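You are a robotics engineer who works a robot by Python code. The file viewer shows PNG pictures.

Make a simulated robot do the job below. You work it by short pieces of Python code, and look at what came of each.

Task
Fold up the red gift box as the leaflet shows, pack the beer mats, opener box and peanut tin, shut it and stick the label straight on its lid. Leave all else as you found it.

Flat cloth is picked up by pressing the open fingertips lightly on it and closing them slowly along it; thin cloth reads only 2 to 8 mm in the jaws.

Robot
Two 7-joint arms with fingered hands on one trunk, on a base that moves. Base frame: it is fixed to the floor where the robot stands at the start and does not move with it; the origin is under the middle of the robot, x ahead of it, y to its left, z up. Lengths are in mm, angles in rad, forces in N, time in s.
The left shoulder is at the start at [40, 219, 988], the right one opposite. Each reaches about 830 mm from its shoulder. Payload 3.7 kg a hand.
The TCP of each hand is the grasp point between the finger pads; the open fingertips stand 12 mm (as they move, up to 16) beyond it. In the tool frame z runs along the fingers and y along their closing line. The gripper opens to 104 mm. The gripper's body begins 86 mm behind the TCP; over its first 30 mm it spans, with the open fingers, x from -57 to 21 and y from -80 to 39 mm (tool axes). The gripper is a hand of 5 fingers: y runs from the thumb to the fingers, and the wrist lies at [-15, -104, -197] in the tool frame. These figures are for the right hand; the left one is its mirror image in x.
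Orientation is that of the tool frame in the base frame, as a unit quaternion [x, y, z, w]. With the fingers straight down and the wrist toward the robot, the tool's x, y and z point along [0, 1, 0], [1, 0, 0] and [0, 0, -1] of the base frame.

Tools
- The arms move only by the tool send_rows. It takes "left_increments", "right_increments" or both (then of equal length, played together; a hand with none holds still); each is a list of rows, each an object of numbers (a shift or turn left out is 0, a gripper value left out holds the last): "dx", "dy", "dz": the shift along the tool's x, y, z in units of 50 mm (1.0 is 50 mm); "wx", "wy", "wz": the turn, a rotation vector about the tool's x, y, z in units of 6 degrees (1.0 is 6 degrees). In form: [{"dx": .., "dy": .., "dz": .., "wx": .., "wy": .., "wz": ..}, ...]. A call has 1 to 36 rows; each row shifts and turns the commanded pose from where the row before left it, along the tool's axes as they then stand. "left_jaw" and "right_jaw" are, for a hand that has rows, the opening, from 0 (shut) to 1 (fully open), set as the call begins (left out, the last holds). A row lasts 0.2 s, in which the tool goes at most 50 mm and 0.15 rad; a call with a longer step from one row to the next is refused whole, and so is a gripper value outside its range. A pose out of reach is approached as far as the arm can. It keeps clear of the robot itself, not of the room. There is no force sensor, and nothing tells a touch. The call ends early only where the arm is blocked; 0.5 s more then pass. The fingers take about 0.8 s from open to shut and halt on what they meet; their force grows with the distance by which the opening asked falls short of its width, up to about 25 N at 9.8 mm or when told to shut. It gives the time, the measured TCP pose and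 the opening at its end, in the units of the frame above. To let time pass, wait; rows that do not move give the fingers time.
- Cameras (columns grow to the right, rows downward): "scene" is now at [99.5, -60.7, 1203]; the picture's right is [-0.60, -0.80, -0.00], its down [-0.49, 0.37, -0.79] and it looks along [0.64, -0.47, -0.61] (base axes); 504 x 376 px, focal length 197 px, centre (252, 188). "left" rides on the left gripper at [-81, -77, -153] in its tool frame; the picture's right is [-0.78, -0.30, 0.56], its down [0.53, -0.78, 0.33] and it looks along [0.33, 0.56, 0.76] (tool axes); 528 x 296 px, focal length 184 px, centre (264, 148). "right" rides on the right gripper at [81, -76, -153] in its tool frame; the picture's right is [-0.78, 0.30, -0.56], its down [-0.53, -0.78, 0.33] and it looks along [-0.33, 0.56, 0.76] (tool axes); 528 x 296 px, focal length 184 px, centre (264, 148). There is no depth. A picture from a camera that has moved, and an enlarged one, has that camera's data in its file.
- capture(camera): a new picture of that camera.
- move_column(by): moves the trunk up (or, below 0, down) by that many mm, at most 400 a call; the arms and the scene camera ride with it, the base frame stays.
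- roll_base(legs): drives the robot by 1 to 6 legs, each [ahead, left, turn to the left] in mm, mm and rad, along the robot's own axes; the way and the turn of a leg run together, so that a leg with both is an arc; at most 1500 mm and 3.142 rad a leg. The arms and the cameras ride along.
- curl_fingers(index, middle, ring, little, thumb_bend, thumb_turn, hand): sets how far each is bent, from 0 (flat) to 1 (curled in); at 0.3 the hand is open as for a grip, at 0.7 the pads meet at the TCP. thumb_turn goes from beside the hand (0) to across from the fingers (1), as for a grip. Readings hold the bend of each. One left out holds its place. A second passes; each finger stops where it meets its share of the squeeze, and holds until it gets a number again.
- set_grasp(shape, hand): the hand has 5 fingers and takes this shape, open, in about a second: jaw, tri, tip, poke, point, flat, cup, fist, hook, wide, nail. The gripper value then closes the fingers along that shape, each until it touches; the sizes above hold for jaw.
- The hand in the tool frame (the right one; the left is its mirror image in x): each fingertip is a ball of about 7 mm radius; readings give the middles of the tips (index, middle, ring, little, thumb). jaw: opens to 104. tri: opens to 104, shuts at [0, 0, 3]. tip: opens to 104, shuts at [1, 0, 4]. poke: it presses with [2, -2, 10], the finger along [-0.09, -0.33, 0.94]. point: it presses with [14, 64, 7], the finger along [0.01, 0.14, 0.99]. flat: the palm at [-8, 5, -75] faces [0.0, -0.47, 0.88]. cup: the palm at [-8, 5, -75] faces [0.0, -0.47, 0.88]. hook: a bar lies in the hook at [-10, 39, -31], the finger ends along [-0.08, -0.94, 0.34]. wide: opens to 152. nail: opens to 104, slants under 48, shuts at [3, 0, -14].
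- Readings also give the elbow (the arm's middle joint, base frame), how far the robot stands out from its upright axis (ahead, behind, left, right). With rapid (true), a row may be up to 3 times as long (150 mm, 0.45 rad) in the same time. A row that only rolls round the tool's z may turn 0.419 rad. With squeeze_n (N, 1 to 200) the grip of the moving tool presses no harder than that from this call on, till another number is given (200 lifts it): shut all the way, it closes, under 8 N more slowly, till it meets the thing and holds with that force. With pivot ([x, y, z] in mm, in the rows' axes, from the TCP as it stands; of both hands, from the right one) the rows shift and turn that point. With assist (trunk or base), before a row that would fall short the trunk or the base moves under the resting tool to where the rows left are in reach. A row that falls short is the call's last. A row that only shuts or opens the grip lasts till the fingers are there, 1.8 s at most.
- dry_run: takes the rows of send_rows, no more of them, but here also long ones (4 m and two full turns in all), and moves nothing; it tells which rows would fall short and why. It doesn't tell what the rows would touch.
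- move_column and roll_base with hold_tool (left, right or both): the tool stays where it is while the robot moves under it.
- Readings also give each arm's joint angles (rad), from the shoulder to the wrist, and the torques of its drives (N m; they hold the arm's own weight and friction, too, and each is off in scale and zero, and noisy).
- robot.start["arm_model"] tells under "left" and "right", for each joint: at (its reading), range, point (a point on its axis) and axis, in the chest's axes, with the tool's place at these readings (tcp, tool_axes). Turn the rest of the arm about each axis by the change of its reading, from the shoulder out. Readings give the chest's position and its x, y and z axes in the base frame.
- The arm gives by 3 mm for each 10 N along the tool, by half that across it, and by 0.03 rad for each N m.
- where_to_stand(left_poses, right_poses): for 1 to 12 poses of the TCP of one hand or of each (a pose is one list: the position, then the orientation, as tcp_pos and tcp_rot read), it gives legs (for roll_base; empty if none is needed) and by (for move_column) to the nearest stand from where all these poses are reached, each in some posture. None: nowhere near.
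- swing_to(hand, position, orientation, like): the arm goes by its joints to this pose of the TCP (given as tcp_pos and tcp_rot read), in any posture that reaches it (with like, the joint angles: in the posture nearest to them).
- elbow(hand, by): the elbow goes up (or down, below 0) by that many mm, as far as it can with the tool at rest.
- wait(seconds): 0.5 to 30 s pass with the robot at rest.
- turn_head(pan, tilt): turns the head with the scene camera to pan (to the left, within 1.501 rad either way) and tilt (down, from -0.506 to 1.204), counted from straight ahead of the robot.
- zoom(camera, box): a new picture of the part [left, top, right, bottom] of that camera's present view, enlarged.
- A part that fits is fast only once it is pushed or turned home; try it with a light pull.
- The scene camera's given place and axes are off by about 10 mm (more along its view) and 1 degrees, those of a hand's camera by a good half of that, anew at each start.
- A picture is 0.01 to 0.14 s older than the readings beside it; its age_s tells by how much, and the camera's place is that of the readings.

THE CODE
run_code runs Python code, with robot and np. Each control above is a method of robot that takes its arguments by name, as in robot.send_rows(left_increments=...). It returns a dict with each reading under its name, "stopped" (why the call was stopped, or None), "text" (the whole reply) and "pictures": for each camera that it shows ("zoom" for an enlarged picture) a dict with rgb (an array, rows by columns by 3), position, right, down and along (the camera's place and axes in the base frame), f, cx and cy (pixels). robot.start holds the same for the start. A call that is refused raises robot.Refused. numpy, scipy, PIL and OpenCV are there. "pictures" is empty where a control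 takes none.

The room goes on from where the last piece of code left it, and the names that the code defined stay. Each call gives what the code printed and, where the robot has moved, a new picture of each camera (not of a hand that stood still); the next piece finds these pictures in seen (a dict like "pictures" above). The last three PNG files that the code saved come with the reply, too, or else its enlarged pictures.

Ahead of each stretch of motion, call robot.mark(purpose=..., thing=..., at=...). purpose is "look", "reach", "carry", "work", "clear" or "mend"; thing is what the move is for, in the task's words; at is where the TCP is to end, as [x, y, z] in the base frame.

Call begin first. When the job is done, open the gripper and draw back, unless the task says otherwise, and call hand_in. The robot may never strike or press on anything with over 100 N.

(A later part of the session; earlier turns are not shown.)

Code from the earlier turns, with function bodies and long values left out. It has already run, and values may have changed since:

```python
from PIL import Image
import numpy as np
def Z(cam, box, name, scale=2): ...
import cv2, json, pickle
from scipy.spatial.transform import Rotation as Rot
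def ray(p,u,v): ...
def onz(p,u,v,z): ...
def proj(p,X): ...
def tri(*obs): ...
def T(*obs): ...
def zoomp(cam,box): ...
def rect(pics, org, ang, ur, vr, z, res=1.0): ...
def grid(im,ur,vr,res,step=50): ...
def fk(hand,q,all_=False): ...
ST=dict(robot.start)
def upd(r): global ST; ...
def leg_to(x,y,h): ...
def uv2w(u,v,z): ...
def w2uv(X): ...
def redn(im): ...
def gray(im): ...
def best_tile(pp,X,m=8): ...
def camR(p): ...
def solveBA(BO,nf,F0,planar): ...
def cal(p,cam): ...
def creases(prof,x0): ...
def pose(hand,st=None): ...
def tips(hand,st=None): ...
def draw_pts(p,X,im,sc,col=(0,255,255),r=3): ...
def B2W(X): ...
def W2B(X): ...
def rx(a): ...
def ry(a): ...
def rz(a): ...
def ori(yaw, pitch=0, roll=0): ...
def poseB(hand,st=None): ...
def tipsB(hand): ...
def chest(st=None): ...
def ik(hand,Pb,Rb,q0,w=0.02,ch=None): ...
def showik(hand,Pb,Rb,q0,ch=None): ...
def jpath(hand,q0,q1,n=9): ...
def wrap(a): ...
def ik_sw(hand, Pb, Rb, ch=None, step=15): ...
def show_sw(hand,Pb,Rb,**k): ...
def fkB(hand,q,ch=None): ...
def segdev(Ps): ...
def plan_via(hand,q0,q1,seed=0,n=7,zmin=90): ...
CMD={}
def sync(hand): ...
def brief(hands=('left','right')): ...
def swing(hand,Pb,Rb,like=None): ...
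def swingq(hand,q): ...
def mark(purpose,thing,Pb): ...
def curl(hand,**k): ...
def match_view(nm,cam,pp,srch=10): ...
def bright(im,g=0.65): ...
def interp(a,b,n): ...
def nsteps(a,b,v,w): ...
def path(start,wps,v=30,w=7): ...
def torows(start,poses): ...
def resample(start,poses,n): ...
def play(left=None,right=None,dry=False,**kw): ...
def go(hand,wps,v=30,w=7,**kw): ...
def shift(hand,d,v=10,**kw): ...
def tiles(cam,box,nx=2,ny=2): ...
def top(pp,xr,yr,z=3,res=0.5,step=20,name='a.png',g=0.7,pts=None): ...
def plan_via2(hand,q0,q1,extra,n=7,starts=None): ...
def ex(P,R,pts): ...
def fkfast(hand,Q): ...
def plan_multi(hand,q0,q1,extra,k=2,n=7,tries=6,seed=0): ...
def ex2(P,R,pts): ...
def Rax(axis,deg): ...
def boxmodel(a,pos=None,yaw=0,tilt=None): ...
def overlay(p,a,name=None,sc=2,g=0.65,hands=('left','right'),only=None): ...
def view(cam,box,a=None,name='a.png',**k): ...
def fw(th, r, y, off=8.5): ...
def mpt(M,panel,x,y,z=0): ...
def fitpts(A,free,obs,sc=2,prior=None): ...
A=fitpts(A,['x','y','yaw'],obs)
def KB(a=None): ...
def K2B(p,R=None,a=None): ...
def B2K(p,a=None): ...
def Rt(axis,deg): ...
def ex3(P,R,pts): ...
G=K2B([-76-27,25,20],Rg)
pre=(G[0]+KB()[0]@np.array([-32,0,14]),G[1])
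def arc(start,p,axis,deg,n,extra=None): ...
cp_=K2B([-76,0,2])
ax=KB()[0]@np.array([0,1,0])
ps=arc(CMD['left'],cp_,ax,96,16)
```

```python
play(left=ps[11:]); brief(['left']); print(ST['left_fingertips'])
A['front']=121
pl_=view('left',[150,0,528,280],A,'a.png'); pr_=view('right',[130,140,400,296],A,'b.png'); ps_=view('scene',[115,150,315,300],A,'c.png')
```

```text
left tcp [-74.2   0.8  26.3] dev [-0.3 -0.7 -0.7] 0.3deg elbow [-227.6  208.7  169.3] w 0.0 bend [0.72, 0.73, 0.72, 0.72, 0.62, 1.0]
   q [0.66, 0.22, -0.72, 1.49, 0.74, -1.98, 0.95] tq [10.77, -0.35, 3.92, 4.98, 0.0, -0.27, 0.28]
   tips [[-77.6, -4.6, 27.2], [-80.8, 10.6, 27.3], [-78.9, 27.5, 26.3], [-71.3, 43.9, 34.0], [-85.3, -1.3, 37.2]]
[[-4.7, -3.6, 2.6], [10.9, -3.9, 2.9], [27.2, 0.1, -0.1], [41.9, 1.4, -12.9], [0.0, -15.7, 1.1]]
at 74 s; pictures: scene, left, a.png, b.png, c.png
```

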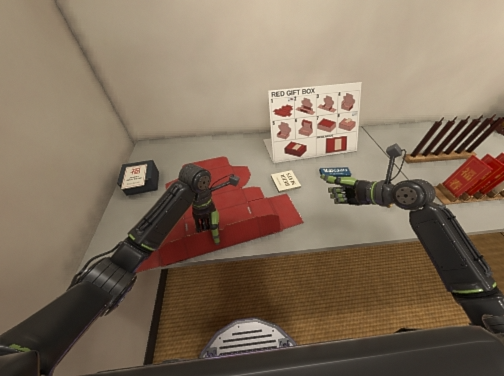

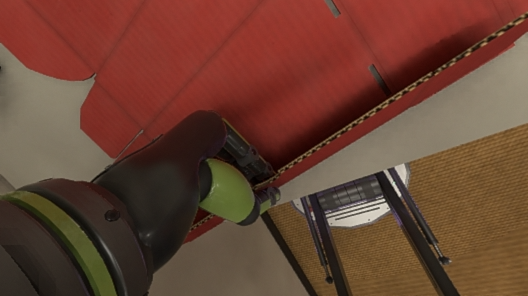

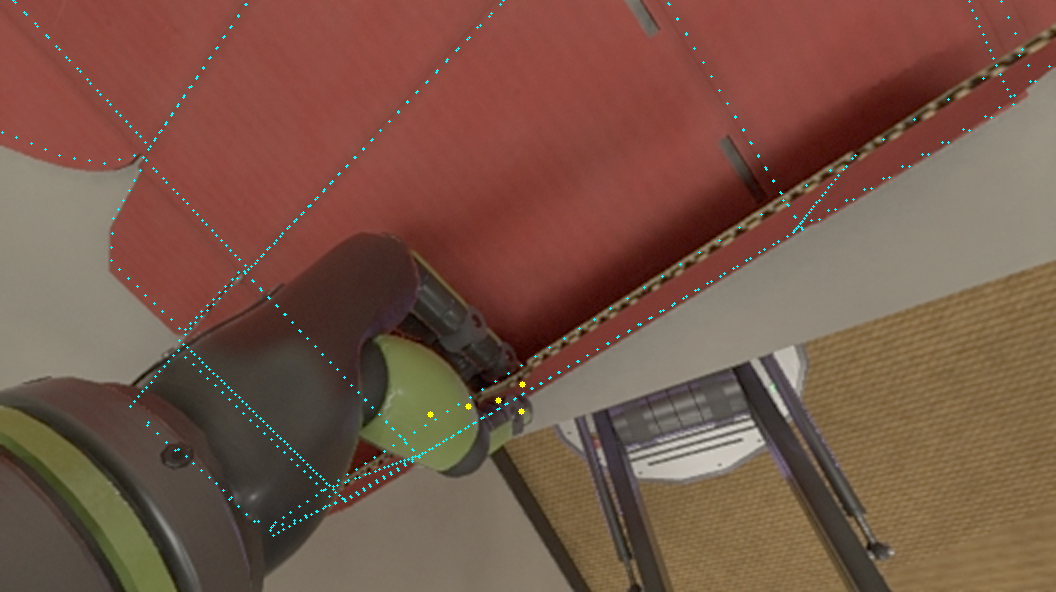

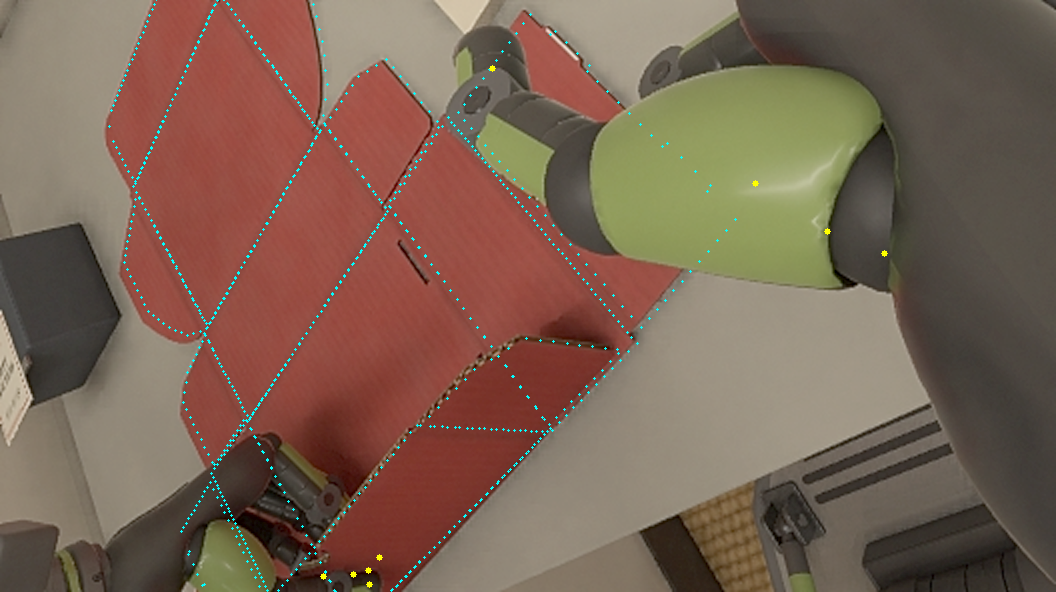

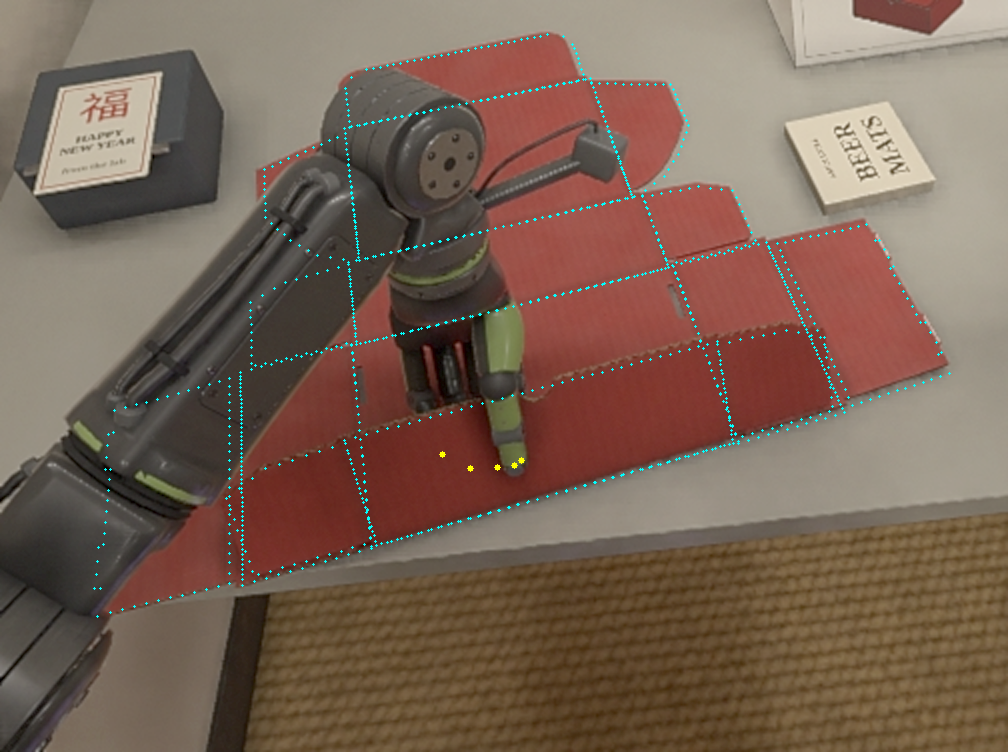

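```python
Rk,tk=KB(); c0=K2B([-76,0,2]); relP=Rk.T@(CMD['left'][0]-c0); relR=Rk.T@CMD['left'][1]
def hp(c,yaw,back):  # hand pose for crease centre c, box yaw, turned back by 'back' degrees from the over-fold
    Q=rz(yaw)@ry(-back); return (np.array(c,float)+Q@relP,Q@relR)
ps=[hp(c0,10.6,b) for b in (7,14,21)]
for s in np.linspace(0,1,9)[1:]:
    e=s*s*(3-2*s); ps.append(hp(c0+(np.array([-160,-35,2.5])-c0)*e,10.6*(1-e),21+21*min(1,s*2)))
mark("carry","red gift box (square it at the table's edge)",ps[-1][0])
play(left=ps); brief(['left'])
A.update(x=-84,y=-35,yaw=0,front=85)
pl_=view('left',[150,0,528,280],A,'a.png'); pr_=view('right',[130,140,400,296],A,'b.png'); ps_=view('scene',[125,165,325,315],A,'c.png')
```

```text
left tcp [-162.4  -11.1   34.2] dev [-1.1 -1.1 -0.7] 0.2deg elbow [-281.2  284.5  155.1] w 0.0 bend [0.71, 0.73, 0.72, 0.72, 0.62, 1.0]
   q [0.5, 0.48, -1.24, 2.29, 0.12, -1.82, 1.31] tq [7.33, 0.59, 3.93, 5.05, -0.69, 0.36, 0.13]
   tips [[-165.1, -16.0, 31.5], [-168.1, -0.2, 33.5], [-162.2, 16.1, 34.3], [-159.5, 30.7, 47.0], [-177.7, -12.0, 34.9]]
at 76 s; pictures: scene, left, a.png, b.png, c.png
```

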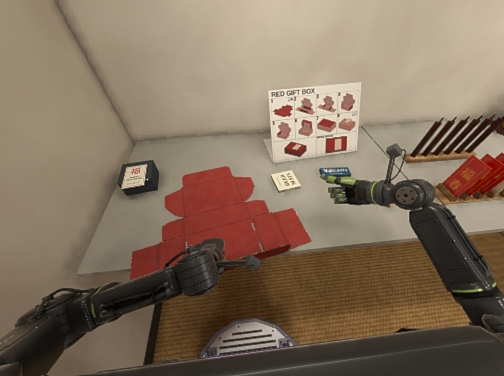

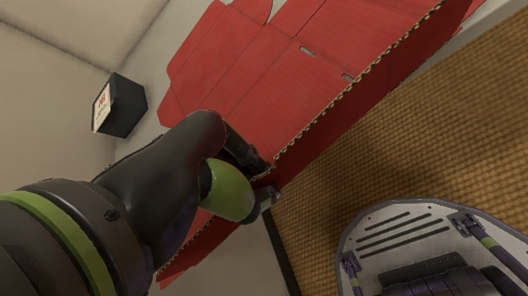

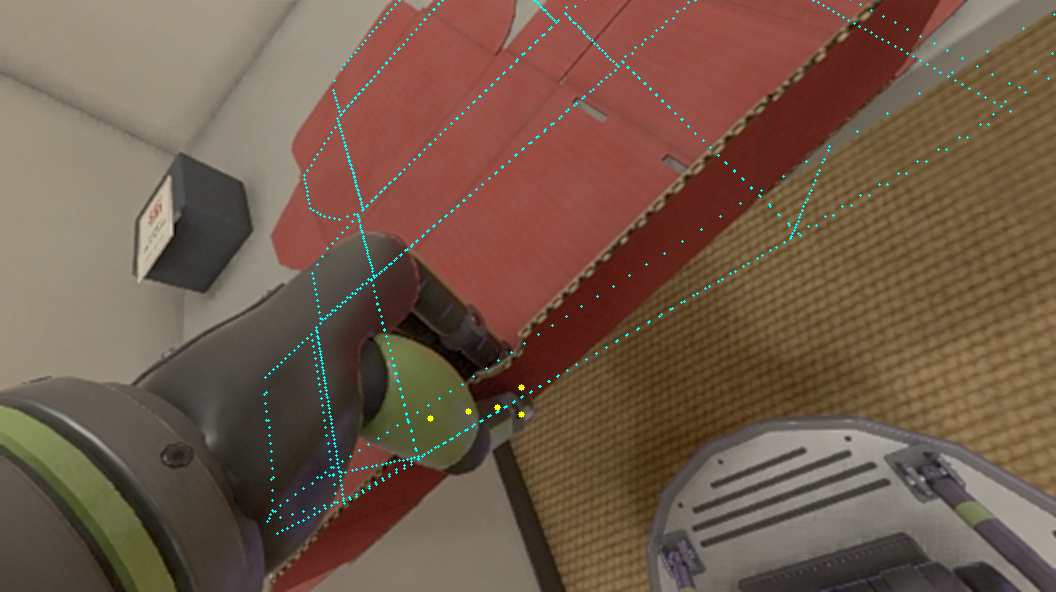

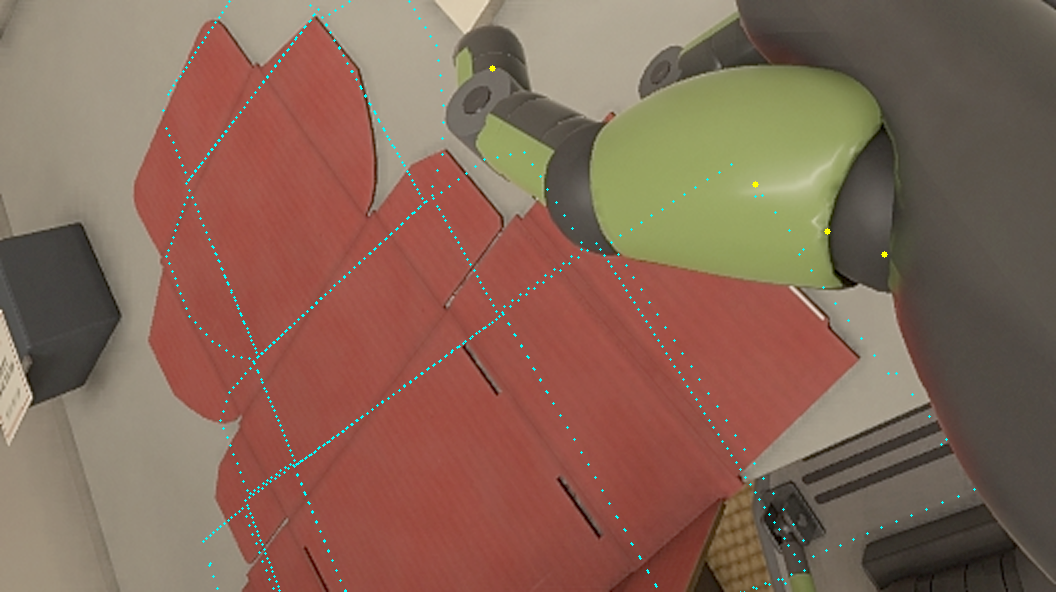

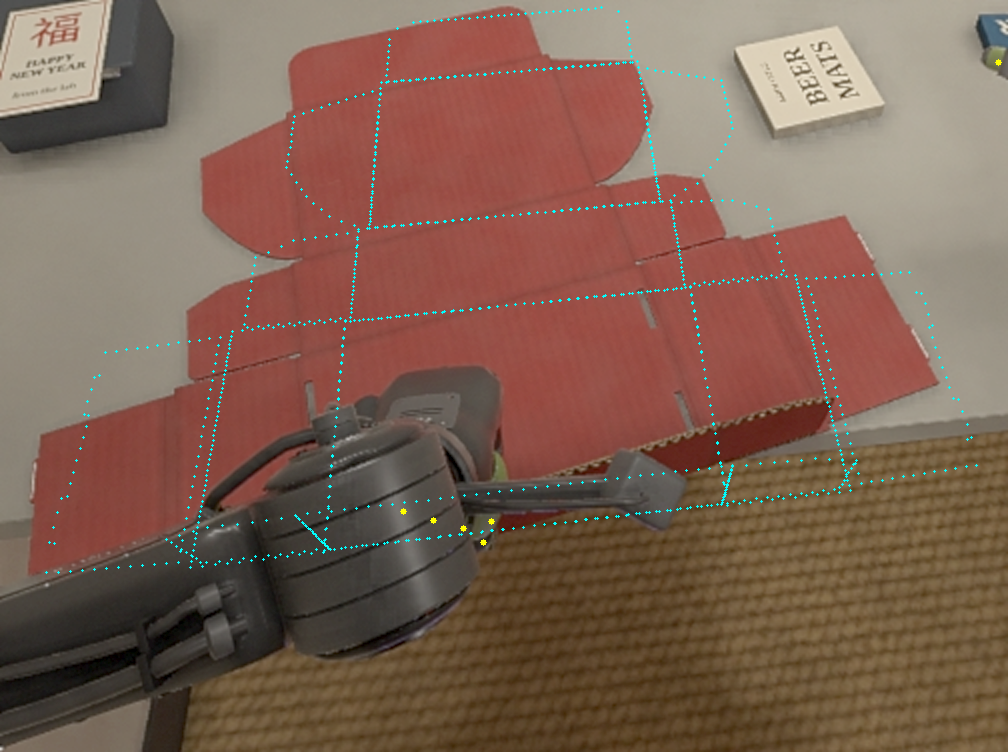

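```python
obs=[(ps_,'iL',70.5,278,41,435),(ps_,'iR',-70.5,-278,938,383),(ps_,'iR',70.5,-278,845,216),(ps_,'wL',272,176,202,160),(ps_,'wR',272,-176,637,63),(ps_,'beR',136,-188.5,702,179),(ps_,'beL',136,188.5,187,313),(ps_,'base',40,-113,647,311),(ps_,'base',-40,-113,684,410),(ps_,'feR',-135,-188.5,828,399),
(pr_,'iR',-70.5,-278,858,356),(pr_,'wR',272,-176,317,18),(pr_,'beR',136,-188.5,445,151),(pr_,'base',40,-113,480,369),(pr_,'base',-40,-113,579,507),(pr_,'wL',272,176,150,340)]
A=fitpts(A,['x','y','z','yaw','tilt','front','back'],obs)
overlay(pl_,A,'a.png'); overlay(pr_,A,'b.png'); overlay(ps_,A,'c.png'); print(ST['left_fingertips'])
```

```text
{'x': -86.0, 'y': -19.1, 'z': 2.3, 'yaw': 11.2, 'tilt': 0.8, 'front': 87.3, 'back': -1.2} res [1.1, 2.0, 0.4, 0.8, 3.6, 0.3, 1.5, 0.1, 4.4, 3.3, 2.4, 2.2, 2.0, 0.7, 1.7, 2.2]
[[-4.9, -2.4, 3.0], [10.9, -5.6, 1.3], [27.2, 0.1, -0.1], [41.9, 1.4, -12.9], [-0.9, -15.3, 0.9]]
at 76 s; pictures: a.png, b.png, c.png
```

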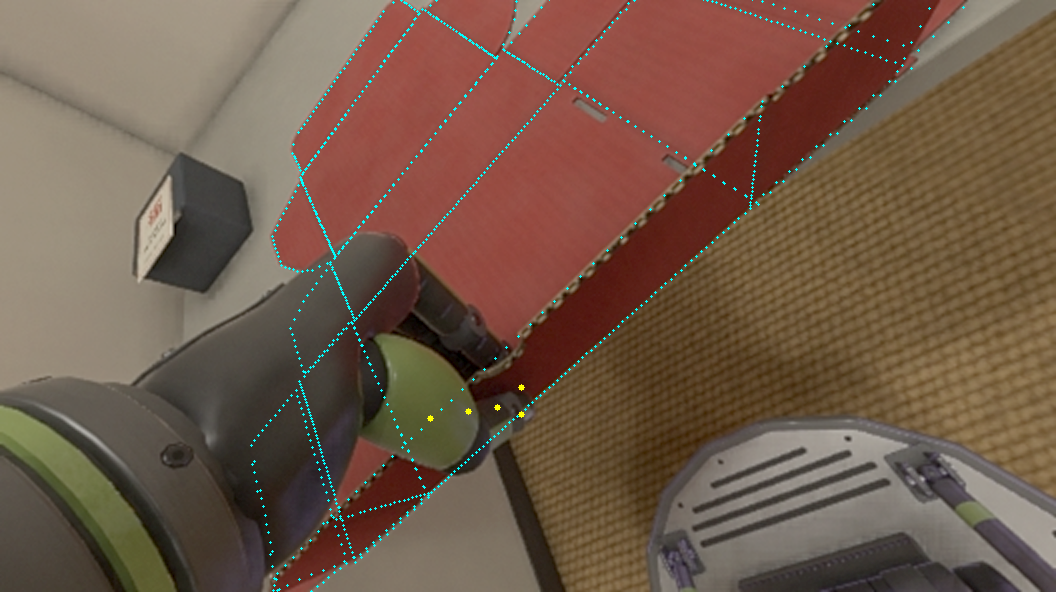

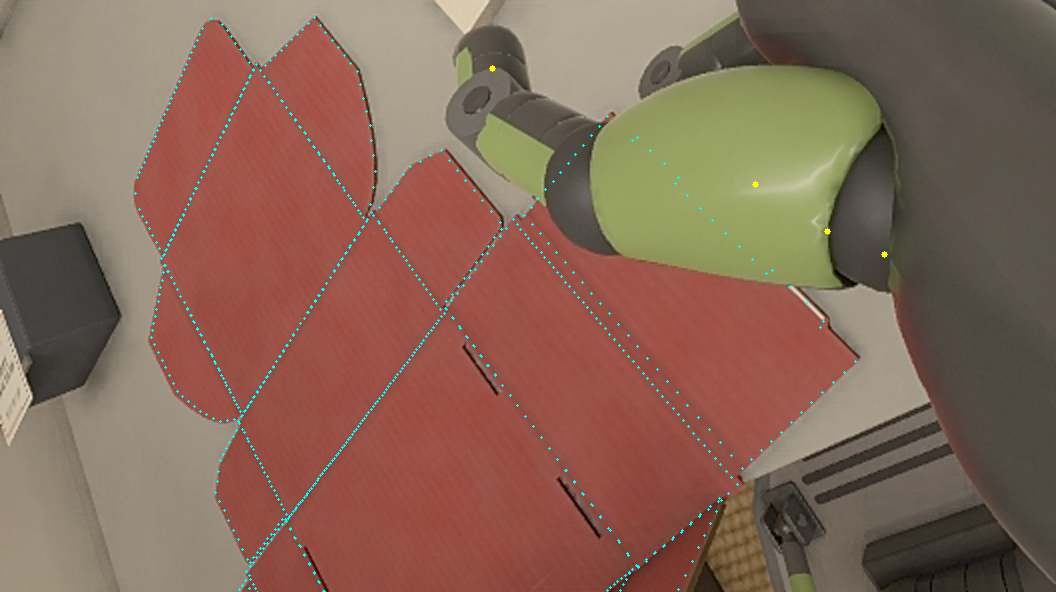

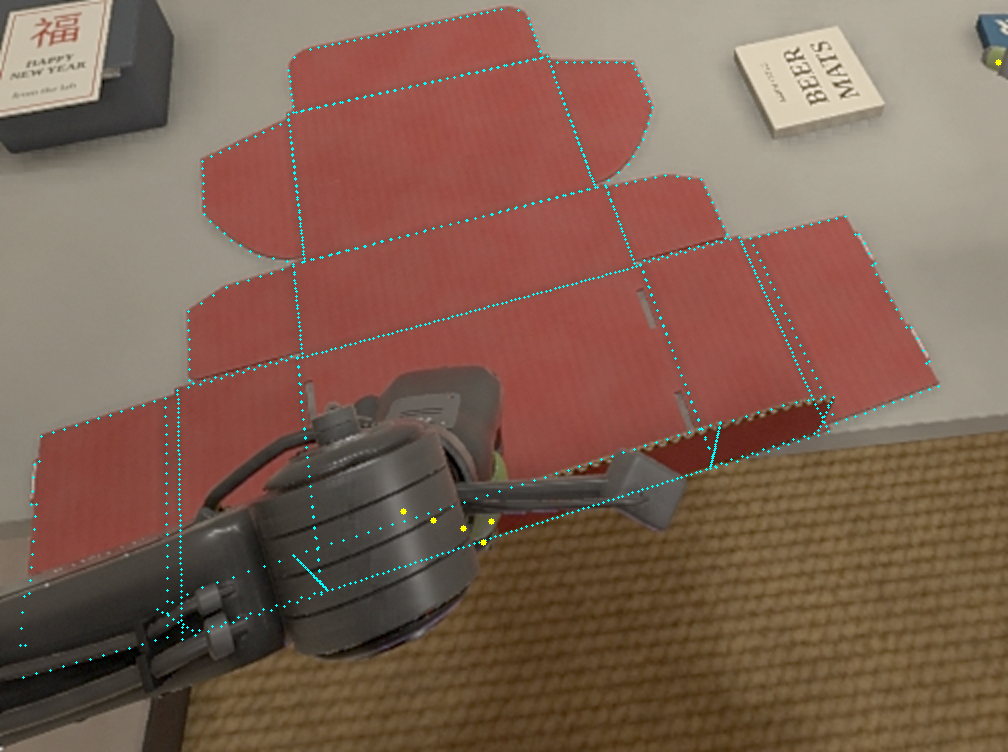

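```python
MCP=np.array([[11,27,-62],[-9,29,-60],[-27,27,-64],[-44,22,-72.]])
JAW_O=np.array([[6,59,3],[-11,59,4],[-28,60,0],[-43,57,-19],[0,-60,2.]]); JAW_S=np.array([[6,7,4],[-11,7,4],[-27,8,0],[-42,10,-12],[0,-8,3.]])
def jawtips(w): s=w/104; return JAW_S+(JAW_O-JAW_S)*s+np.array([0,0,4*s*(1-s)*3])
def spheres(hand,tp):  # tp: right-hand tool-frame tips
    S=[];N=[]
    def add(n,p,r): S.append([*p,r]);N.append(n)
    n=np.array([0,-.47,.88]);d=np.array([0,.88,.47])
    for x in (-42,-25,-8,8):
        for s in (-70,-48,-26,-4,14): add('palm',np.array([x,5,-75])-15*n+s*d,15)
    add('wrist',(-15,-58,-135),33);add('wrist',(-15,-75,-158),42);add('wrist',(-15,-104,-197),52)
    add('cam',(88,-86,-168),25);add('cam',(55,-86,-168),13)
    for i,nm in enumerate(('index','middle','ring','little')):
        m=MCP[i];t=np.array(tp[i],float); L1,L2=(42,37) if i<3 else (35,32); v=t-m; L=min(np.linalg.norm(v),L1+L2-.01); u=v/np.linalg.norm(v)
        a=(L*L+L1*L1-L2*L2)/(2*L); h=np.sqrt(max(L1*L1-a*a,0)); b=np.cross(u,[1,0,0]); b/=np.linalg.norm(b); pip=m+a*u+h*b
        for s in (0.33,0.66,1): add(nm,m+(pip-m)*s,9)
        for s in (0.35,0.68): add(nm,pip+(t-pip)*s+b*2,8)
        add(nm+'_tip',t,7)
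    c=np.array([2,-25,-92.]);t=np.array(tp[4],float); v=t-c; L=np.linalg.norm(v); u=v/L; b=np.cross([1,0,0],u); b/=np.linalg.norm(b); h=np.sqrt(max(104**2-L*L,0))*0.28
    for s,r,k in ((0.18,20,.4),(0.32,17,.7),(0.47,13,1),(0.62,10,1),(0.78,10,.8),(0.9,8,.4)): add('thumb',c+v*s+b*h*k,r)
    add('thumb_tip',t,7.5)
    S=np.array(S)
    if hand=='left': S[:,0]*=-1
    return S,np.array(N)
def curtips(hand):
    t=np.array(ST[hand+'_fingertips'],float)
    if hand=='left': t[:,0]*=-1
    return t
def hsph(hand,PR_,tp=None):
    S,N=spheres(hand,curtips(hand) if tp is None else tp); return np.c_[PR_[0]+S[:,:3]@PR_[1].T,S[:,3]],N
def pdist(Vp,T_,X):
    R,t=T_; L=(X-t)@R; poly=((Vp-t)@R)[:,:2]; a=poly; b=np.roll(poly,-1,0); e=b-a
    w=L[:,None,:2]-a[None]; s=np.clip((w*e).sum(-1)/(e*e).sum(-1),0,1); d2=np.linalg.norm(w-s[...,None]*e,axis=-1).min(1)
    y=L[:,1:2]; cr=((a[:,1]>y)!=(b[:,1]>y))&(L[:,0:1]<e[:,0]*(y-a[:,1])/np.where(abs(e[:,1])<1e-9,1e-9,e[:,1])+a[:,0]); ins=cr.sum(1)%2==1
    return np.hypot(np.where(ins,0,d2),L[:,2])-1.5
OBST={'table':((-125,-1500,-25),(600,420,0)),'wall':((-2000,415,-800),(600,600,2000)),'mats':((112,-335,0),(235,-222,17)),'opener':((175,-575,0),(225,-440,22)),'tin':((-5,-700,0),(100,-590,26)),'leaflet':((290,-680,0),(480,-240,300)),'disp':((170,240,0),(310,365,110))}
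def clear(hand,PR_,a=None,tp=None,lim=8,other=None,skip=()):
    S,N=hsph(hand,PR_,tp); out={}
    def rec(k,d):
        for n in set(N):
            m=d[N==n].min()
            if m<lim: out[k+':'+n]=round(float(m))
    if a is not None:
        for k,(Vp,T_) in boxmodel(a).items():
            if k not in skip: rec(k,pdist(Vp,T_,S[:,:3])-S[:,3])
    for k,(lo,hi) in OBST.items():
        q=np.maximum(np.array(lo)-S[:,:3],S[:,:3]-np.array(hi)); rec(k,np.linalg.norm(np.maximum(q,0),axis=1)+np.minimum(q.max(1),0)-S[:,3])
    if other is not None:
        d=(np.linalg.norm(S[:,None,:3]-other[None,:,:3],axis=-1)-S[:,None,3]-other[None,:,3]).min(1)
        if d.min()<30: out['OTHER:'+N[d.argmin()]]=round(float(d.min()))
    return out
def draw_hand(p,hand,im,sc=2,PR_=None,tp=None):
    S,N=hsph(hand,PR_ or poseB(hand),tp); W=B2W(S[:,:3]); dd=(W-p['position'])@p['along']
    for uv,d,r in zip(proj(p,W)*sc,dd,S[:,3]):
        if d>40: cv2.circle(im,(int(uv[0]),int(uv[1])),int(r*p['f']*sc/d),(255,255,0),1)
p=cal(zoomp('scene',[125,200,275,310]),'scene'); im=overlay(p,None,hands=()); draw_hand(p,'left',im); Image.fromarray(im).save('a.png')
p=cal(zoomp('scene',[315,135,445,232]),'scene'); im=overlay(p,None,hands=()); draw_hand(p,'right',im); Image.fromarray(im).save('b.png')
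print(clear('left',poseB('left'),A))
```

```text
{'front:index': 3, 'front:middle': 4, 'front:ring_tip': 1, 'front:little_tip': 8, 'front:thumb_tip': 2, 'front:index_tip': -8, 'front:middle_tip': -7, 'front:thumb': 6}
at 76 s; pictures: a.png, b.png
```

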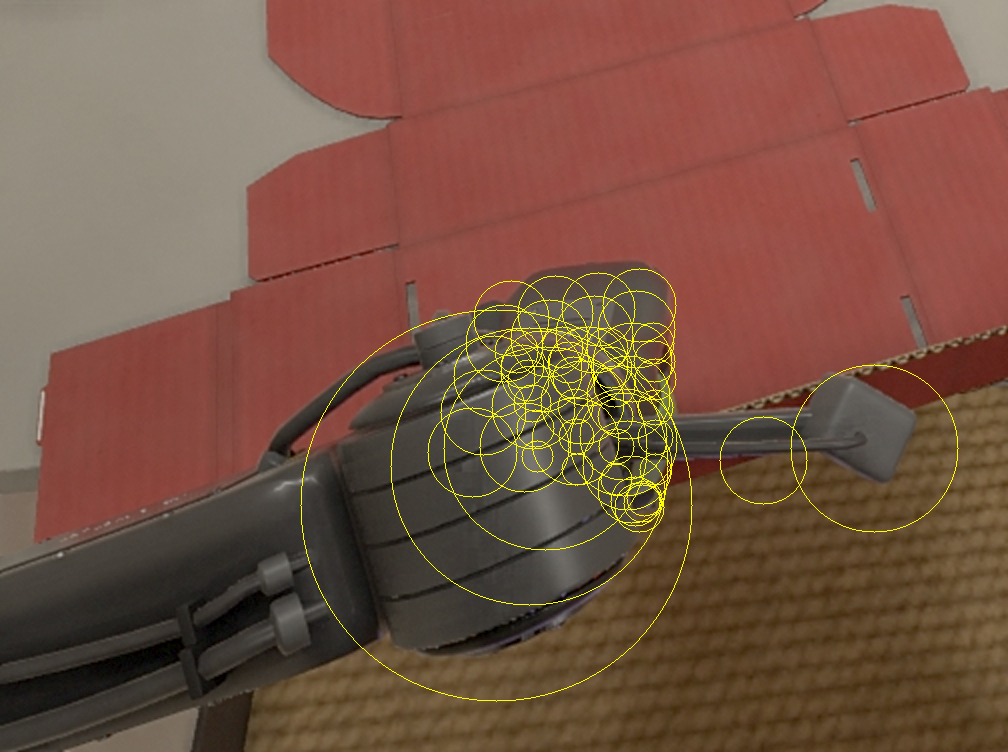

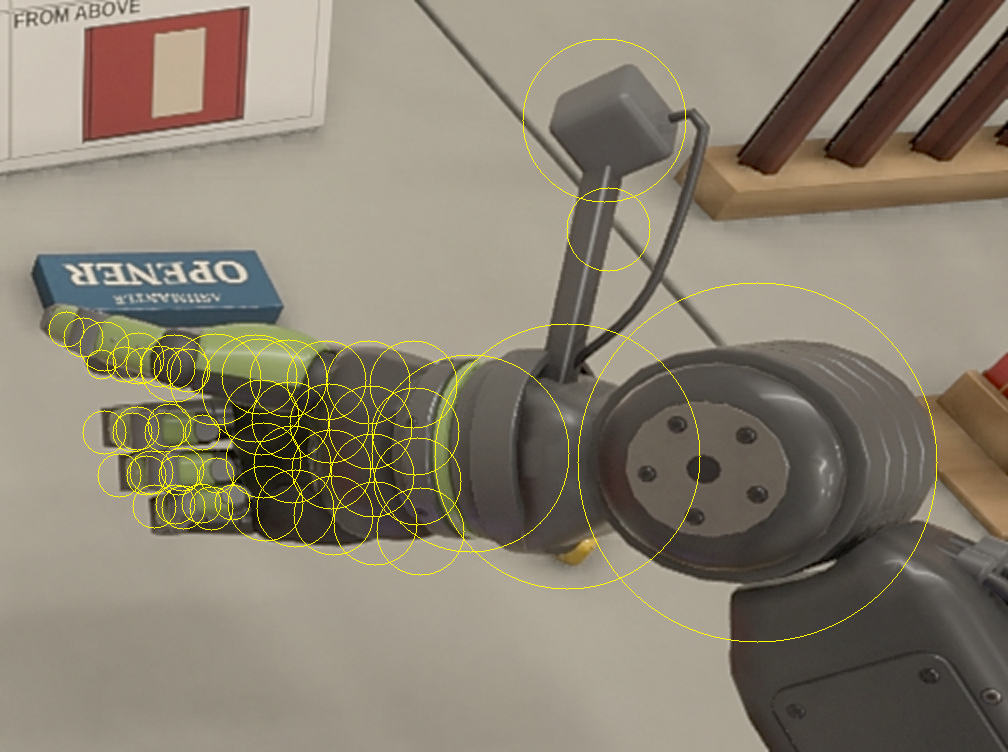

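```python
ps=arc(CMD['left'],[-125,0,0],[0,1,0],-16,4); P,R=ps[-1]
ps+=path(ps[-1],[(P+[0,-70,0],R)],v=14)
play(left=ps,dry=True)
mark("work","red gift box (tip it so the lid lifts)",ps[-1][0])
play(left=ps); upd(robot.set_grasp(shape='jaw',hand='right')); brief()
A2=dict(A,y=A['y']-70,z=11,tilt=15.7,roll=-3,back=0)
pl_=view('left',[150,0,528,280],A2,'a.png'); pr_=view('right',[130,100,400,296],A2,'b.png'); ps_=view('scene',[135,150,335,300],A2,'c.png')
```

```text
every row is in reach
left fingertips at the last pose, as now bent (base frame): [[411.0, -222.0, 800.0], [413.0, -206.0, 802.0], [423.0, -192.0, 803.0], [428.0, -178.0, 817.0], [400.0, -214.0, 800.0]]
left tcp [-170.7  -80.2   25.1] dev [-1.2 -0.2  1.5] 0.3deg elbow [-293.   219.4  125.9] w 0.0 bend [0.71, 0.74, 0.72, 0.72, 0.62, 1.0]
   q [0.44, 0.27, -1.49, 2.16, -0.37, -1.84, 1.39] tq [5.76, -1.96, 3.3, 4.47, -0.73, 0.31, 0.16]
   tips [[-172.5, -85.1, 21.7], [-176.0, -70.0, 24.6], [-170.7, -53.0, 25.1], [-171.7, -38.2, 37.9], [-185.6, -81.1, 21.6]]
right tcp [  -0.8 -330.7  151. ] dev [-0.8 -0.7  1. ] 0.4deg elbow [-416.1 -508.9  180.5] w 97.2 bend [0.3, 0.3, 0.31, 0.34, 0.35, 0.97]
   q [-0.0, 0.77, 0.1, 1.96, 1.21, -1.1, 1.54] tq [6.37, 9.41, 4.71, 4.28, 0.35, 0.72, -0.04]
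   tips [[41.4, -352.5, 117.4], [30.9, -351.7, 104.3], [16.7, -354.5, 93.2], [-1.4, -369.0, 90.6], [-37.5, -304.3, 188.5]]
at 80 s; pictures: scene, right, left, a.png, b.png, c.png
```

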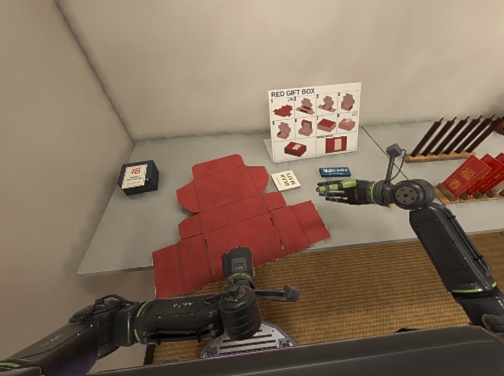

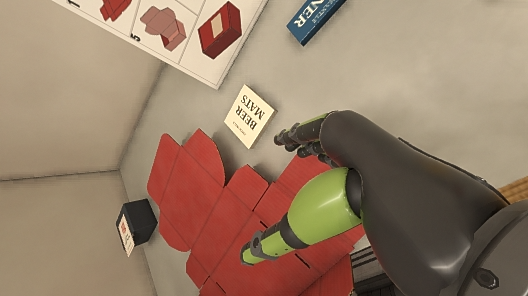

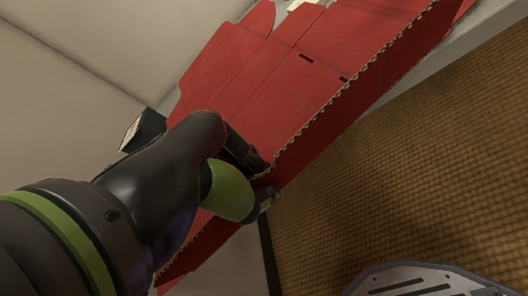

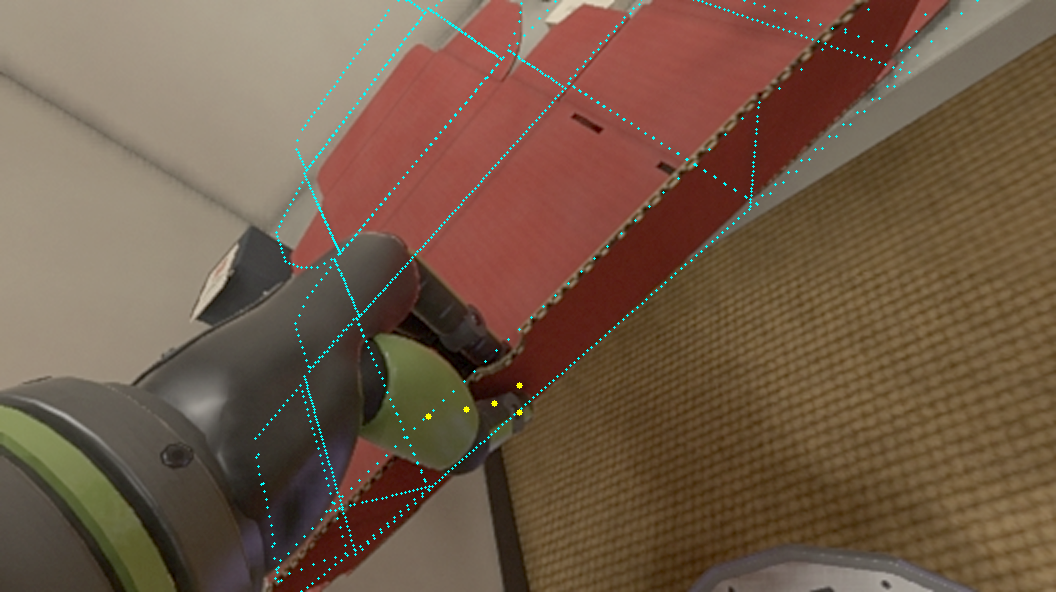

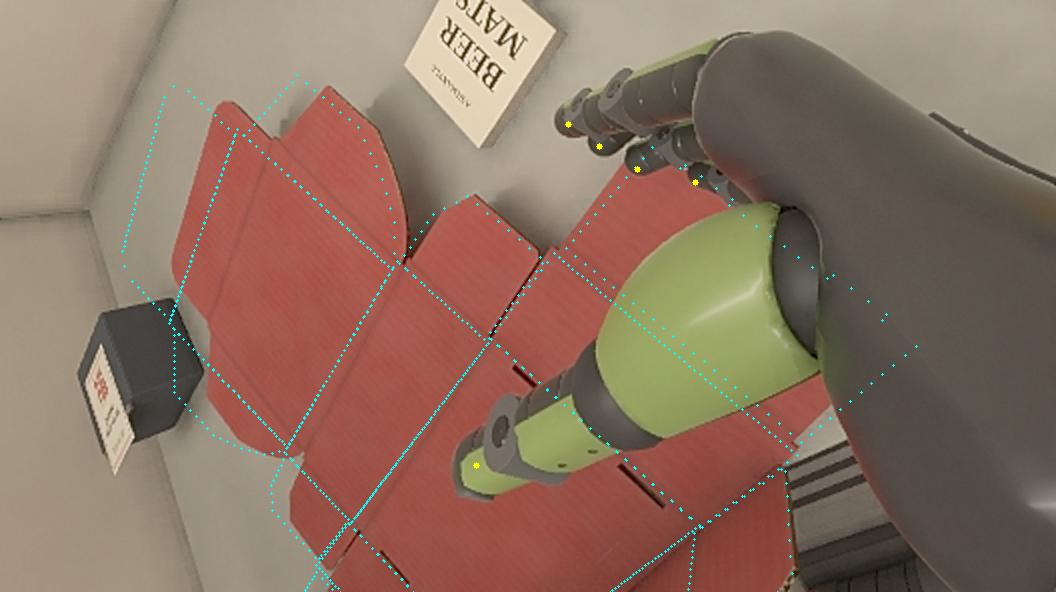

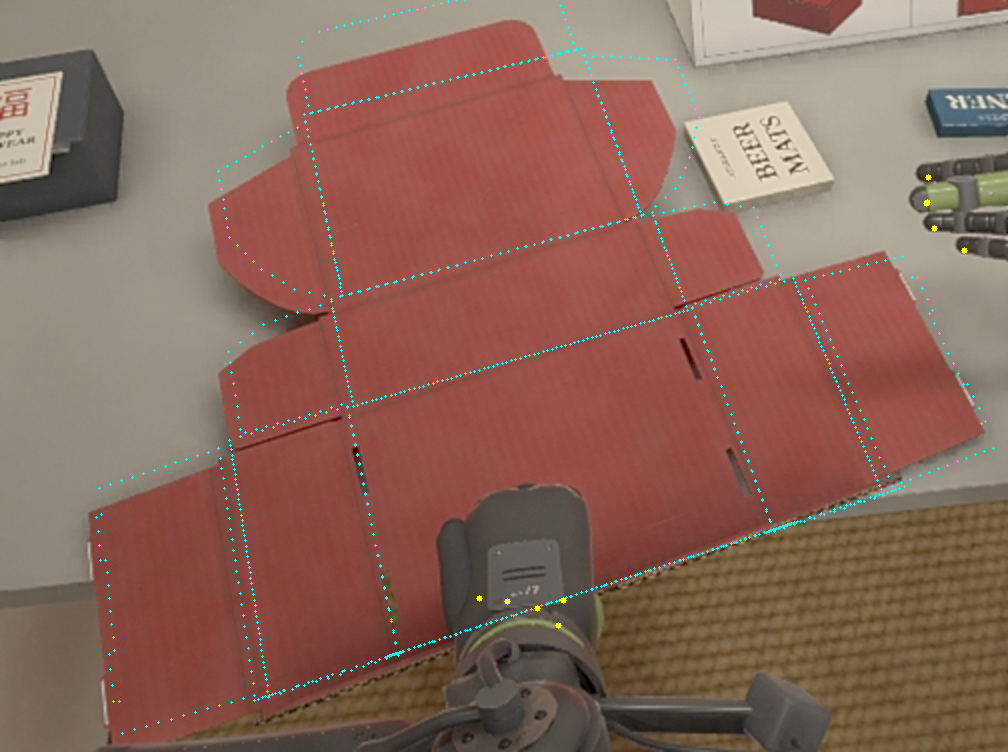

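```python
obs=[(ps_,'iL',70.5,278,89,515),(ps_,'iR',-70.5,-278,984,432),(ps_,'iR',70.5,-278,884,252),(ps_,'wL',272,176,209,208),(ps_,'wR',272,-176,652,81),(ps_,'wR',218,-176,675,130),(ps_,'beR',136,-188.5,731,212),(ps_,'beL',136,188.5,219,377),(ps_,'base',40,-113,691,358),(ps_,'base',-40,-113,738,471),(ps_,'lid',302,-108.5,560,75),
(pr_,'wR',272,-176,329,87),(pr_,'wR',218,-176,374,123),(pr_,'beR',136,-188.5,475,195),(pr_,'base',-40,-113,642,486),(pr_,'wL',272,176,207,392),(pr_,'lid',302,-108.5,273,138),(pl_,'base',40,-113,587,123)]
A=fitpts(A2,['x','y','z','yaw','tilt','roll','back','lid'],obs)
M=boxmodel(A)
for k,pt in (('wR',(218,-176)),('wR',(272,-176)),('wR',(225,-131)),('beR',(136,-188)),('tuck',(373,0)),('base',(76,0)),('base',(-76,0))): print(k,pt,mpt(M,k,*pt))
overlay(pr_,A,'b.png'); overlay(ps_,A,'c.png');
```

```text
{'x': -88.5, 'y': -85.9, 'z': 11.0, 'yaw': 13.7, 'tilt': 11.4, 'roll': -2.7, 'back': -4.6, 'lid': 1.7} res [0.9, 0.9, 0.9, 1.1, 2.6, 3.8, 2.7, 1.7, 1.4, 0.8, 2.5, 3.5, 5.5, 4.7, 5.8, 0.7, 1.0, 0.1]
wR (218, -176) [ 160.8 -206.5   54.4]
wR (272, -176) [ 212.7 -194.    62.4]
wR (225, -131) [ 157.3 -161.2   53.3]
beR (136, -188) [  84.6 -237.2   43.3]
tuck (373, 0) [269.7   0.6  69.2]
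base (76, 0) [-16.1 -68.3  27.5]
base (-76, 0) [-160.9 -103.5   -2.5]
at 80 s; pictures: b.png, c.png
```

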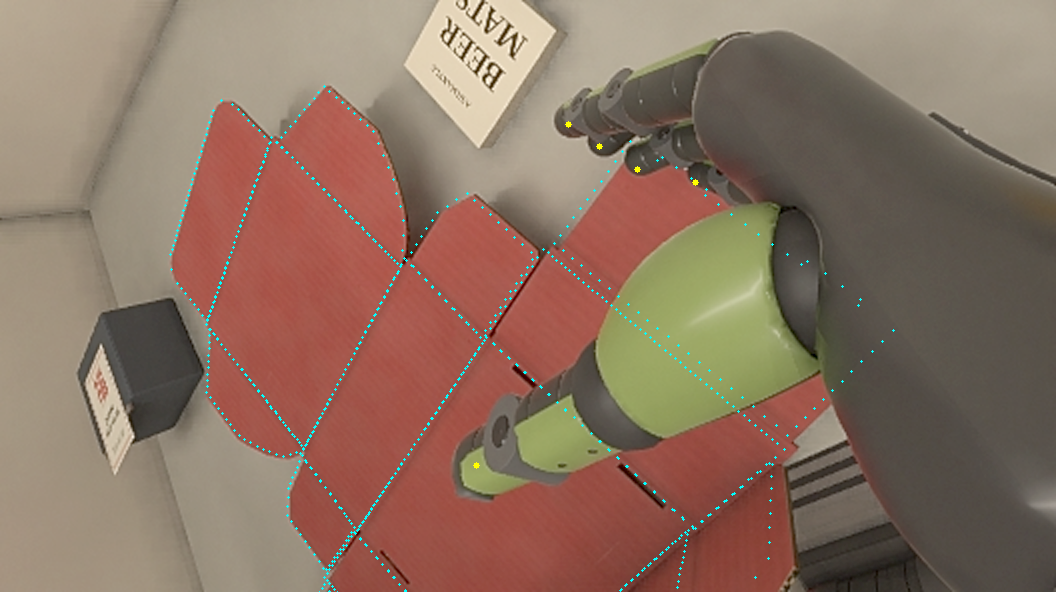

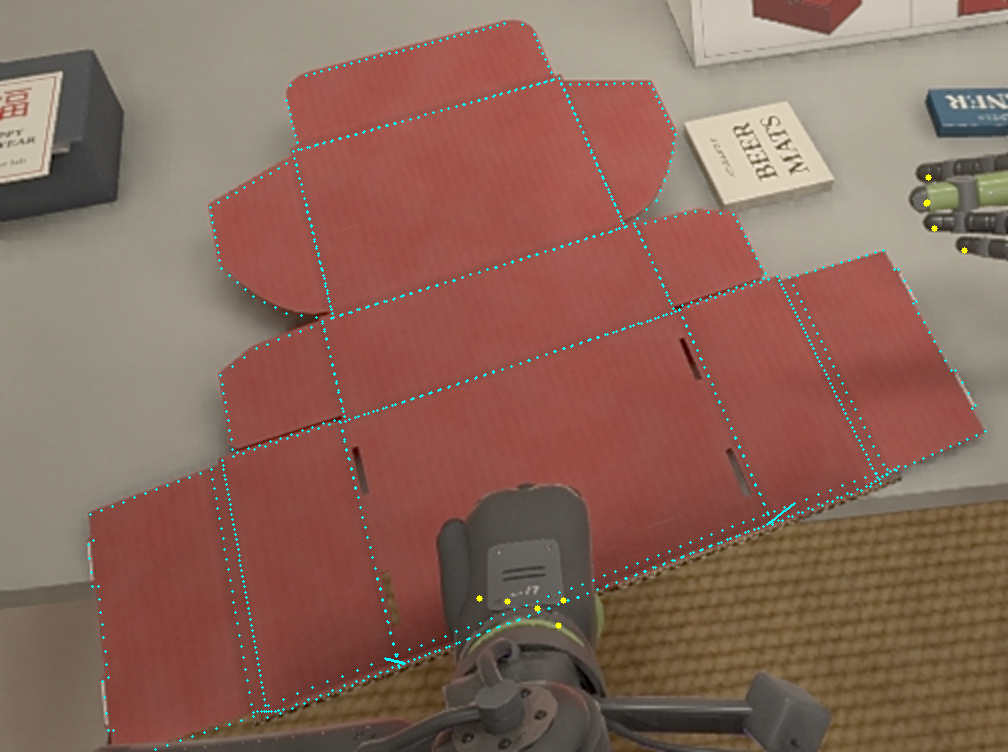

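```python
def tilt_about_edge(a,deg):
    a=dict(a); R=rz(a['yaw'])@ry(-a.get('tilt',0))@rx(a.get('roll',0)); t=np.array([a['x'],a['y'],1.5+a.get('z',0)])
    Q=ry(-deg); e=np.array([-125,0,0]); R=Q@R; t=e+Q@(t-e); yw,p_,r_=Rot.from_matrix(R).as_euler('ZYX',degrees=True)
    a.update(x=t[0],y=t[1],z=t[2]-1.5,yaw=yw,tilt=-p_,roll=r_); return a
A3=tilt_about_edge(dict(A,z=A['z']-2),8)
def wing_pose(a,skew,pit=-82,gx=228,gy=-134,off=-2):
    M=boxmodel(a); R,t=M['wR'][1]; Rg=ori(-90,pit)@Rt('y',skew)
    return R@np.array([gx,gy,off])+t,R@Rg
for sk in (22,-22):
    g=wing_pose(A3,sk); print(sk,g[0],'wrist',g[0]+g[1]@np.array([-15,-104,-197]))
def state(s):  # 0..1 phase one, 1..2 phase two
    if s<=1:
        c=mpt(boxmodel(A3),'base',-76,0)*(1-s)+np.array([-160,-105,1.5])*s
        a=dict(A3,yaw=A3['yaw']*(1-s),tilt=A3['tilt']*(1-s),roll=A3['roll']*(1-s),back=-4+44*s,lid=10*s,front=86,x=0,y=0,z=0)
    else:
        c=np.array([-160,-105,1.5]); a=dict(A3,yaw=0,tilt=0,roll=0,back=40+85*(s-1),lid=10+4*(s-1),front=86,x=0,y=0,z=0)
    d=c-mpt(boxmodel(a),'base',-76,0); a.update(x=d[0],y=d[1],z=d[2]); return a
SK=lambda s: float(np.interp(s,[0,1,2],[24,8,-28]))
q=np.array(ST['right_joint angles']); oth=hsph('left',(np.array([-163,-80,34.]),ori(0,4)))[0]
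for s in np.linspace(0,2,9):
    a=state(s); g=wing_pose(a,SK(s)); q,e,an,pts=ik('right',g[0],g[1],q)
    print(s,g[0],np.round(q,2).tolist(),round(e),'wrist',pts[5],clear('right',g,a,jawtips(40 if s==0 else 2),other=oth,skip=('wR',)))
print(clear('left',(np.array([-163,-80,34.]),ori(0,4)),state(2),skip=('front',),lim=25))
```

```text
22 [ 151.4 -163.4   89.3] wrist [  67.8 -338.8  199.3]
-22 [ 151.4 -163.4   89.3] wrist [ 207.3 -315.4  243. ]
0.0 [ 151.6 -163.4   88.7] [0.65, 0.25, -0.24, 1.11, 1.1, -1.24, 1.63] 0 wrist [  63.2 -336.8  199.1] {'beR:palm': 4}
0.25 [ 146.  -181.1   95.5] [0.59, 0.27, -0.19, 1.16, 1.17, -1.19, 1.48] 0 wrist [  48.2 -359.   189.6] {}
0.5 [ 135.7 -200.2  101. ] [0.52, 0.3, -0.13, 1.22, 1.23, -1.15, 1.33] 0 wrist [  28.5 -380.1  179.7] {}
0.75 [ 120.6 -219.8  105. ] [0.43, 0.33, -0.07, 1.3, 1.29, -1.1, 1.18] 0 wrist [   3.7 -399.4  169.3] {}
1.0 [ 100.7 -239.   107.2] [0.33, 0.34, -0.0, 1.39, 1.35, -1.05, 1.03] 0 wrist [ -26.3 -415.9  158.5] {}
1.25 [  53.8 -239.   139.8] [0.17, 0.34, 0.09, 1.61, 1.45, -1.0, 0.67] 0 wrist [ -74.4 -420.1  168.8] {}
1.5 [  -1.8 -239.   152.8] [-0.02, 0.28, 0.21, 1.8, 1.56, -0.97, 0.22] 0 wrist [-133.8 -419.4  162. ] {}
1.75 [ -58.3 -239.   144.2] [-0.2, 0.11, 0.35, 1.9, 1.73, -1.02, -0.36] 0 wrist [-197.  -414.   130.4] {}
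2.0 [-107.5 -239.   115.3] [-0.3, -0.09, 0.49, 1.84, 1.94, -1.22, -1.0] 0 wrist [-251.8 -403.9   70.3] {}
{'base:ring_tip': 24, 'base:index_tip': 21, 'lid:palm': 4, 'tuck:palm': 17, 'tuck:wrist': -5, 'tuck:cam': 18}
at 80 s; pictures: none, as the robot has not moved
```

```python
g=wing_pose(A3,24); pre=(g[0]-g[1][:,2]*75,g[1])
psr=path(CMD['right'],[((CMD['right'][0]+pre[0])/2+[10,-15,25],interp(CMD['right'],pre,2)[0][1]),pre],25,7)
for p in psr[1::2]+interp(pre,g,3): print(p[0],clear('right',p,A3,jawtips(44)))
psl=arc(CMD['left'],[-125,0,0],[0,1,0],-8,4,extra=[0,0,-0.5]); psl+=[psl[-1]]*(len(psr)-4)
mark("reach","red gift box (lid wing)",g[0])
play(left=psl,right=psr,right_jaw=0.42); brief()
pr_=view('right',[130,40,440,230],A3,'b.png'); ps_=view('scene',[135,150,335,300],A3,'c.png')
```

```text
[  38.8 -314.1  148.8] {}
[  77.5 -298.2  147.6] {}
[ 106.3 -267.3  121.3] {}
[ 135.1 -236.4   95.1] {}
[ 140.5 -212.    93.2] {}
[ 146.  -187.7   91.2] {}
[ 151.4 -163.4   89.3] {'beR:palm': 4}
left tcp [-173.6  -81.8   18. ] dev [-1.3 -1.8  1.4] 0.5deg elbow [-302.9  222.9  122. ] w 0.0 bend [0.71, 0.74, 0.72, 0.72, 0.62, 1.0]
   q [0.42, 0.28, -1.59, 2.12, -0.56, -1.81, 1.46] tq [5.52, -1.84, 3.42, 4.96, -0.86, 0.41, 0.13]
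   tips [[-175.0, -86.8, 14.4], [-178.2, -71.7, 16.2], [-173.6, -54.6, 18.0], [-176.3, -39.9, 30.5], [-187.9, -82.8, 12.5]]
right tcp [ 135.3 -235.8   95.7] dev [0.2 0.5 0.6] 0.2deg elbow [-249.8 -411.5  181.8] w 44.1 bend [0.53, 0.53, 0.53, 0.53, 0.53, 1.0]
   q [0.62, 0.43, -0.26, 1.16, 1.28, -1.26, 1.58] tq [13.05, 4.61, 3.23, 5.39, 0.69, 0.44, -0.01]
   tips [[151.1, -236.7, 70.1], [134.6, -234.1, 65.0], [119.4, -235.4, 59.5], [103.8, -244.2, 52.5], [126.5, -229.0, 123.7]]
at 82 s; pictures: scene, right, left, b.png, c.png
```

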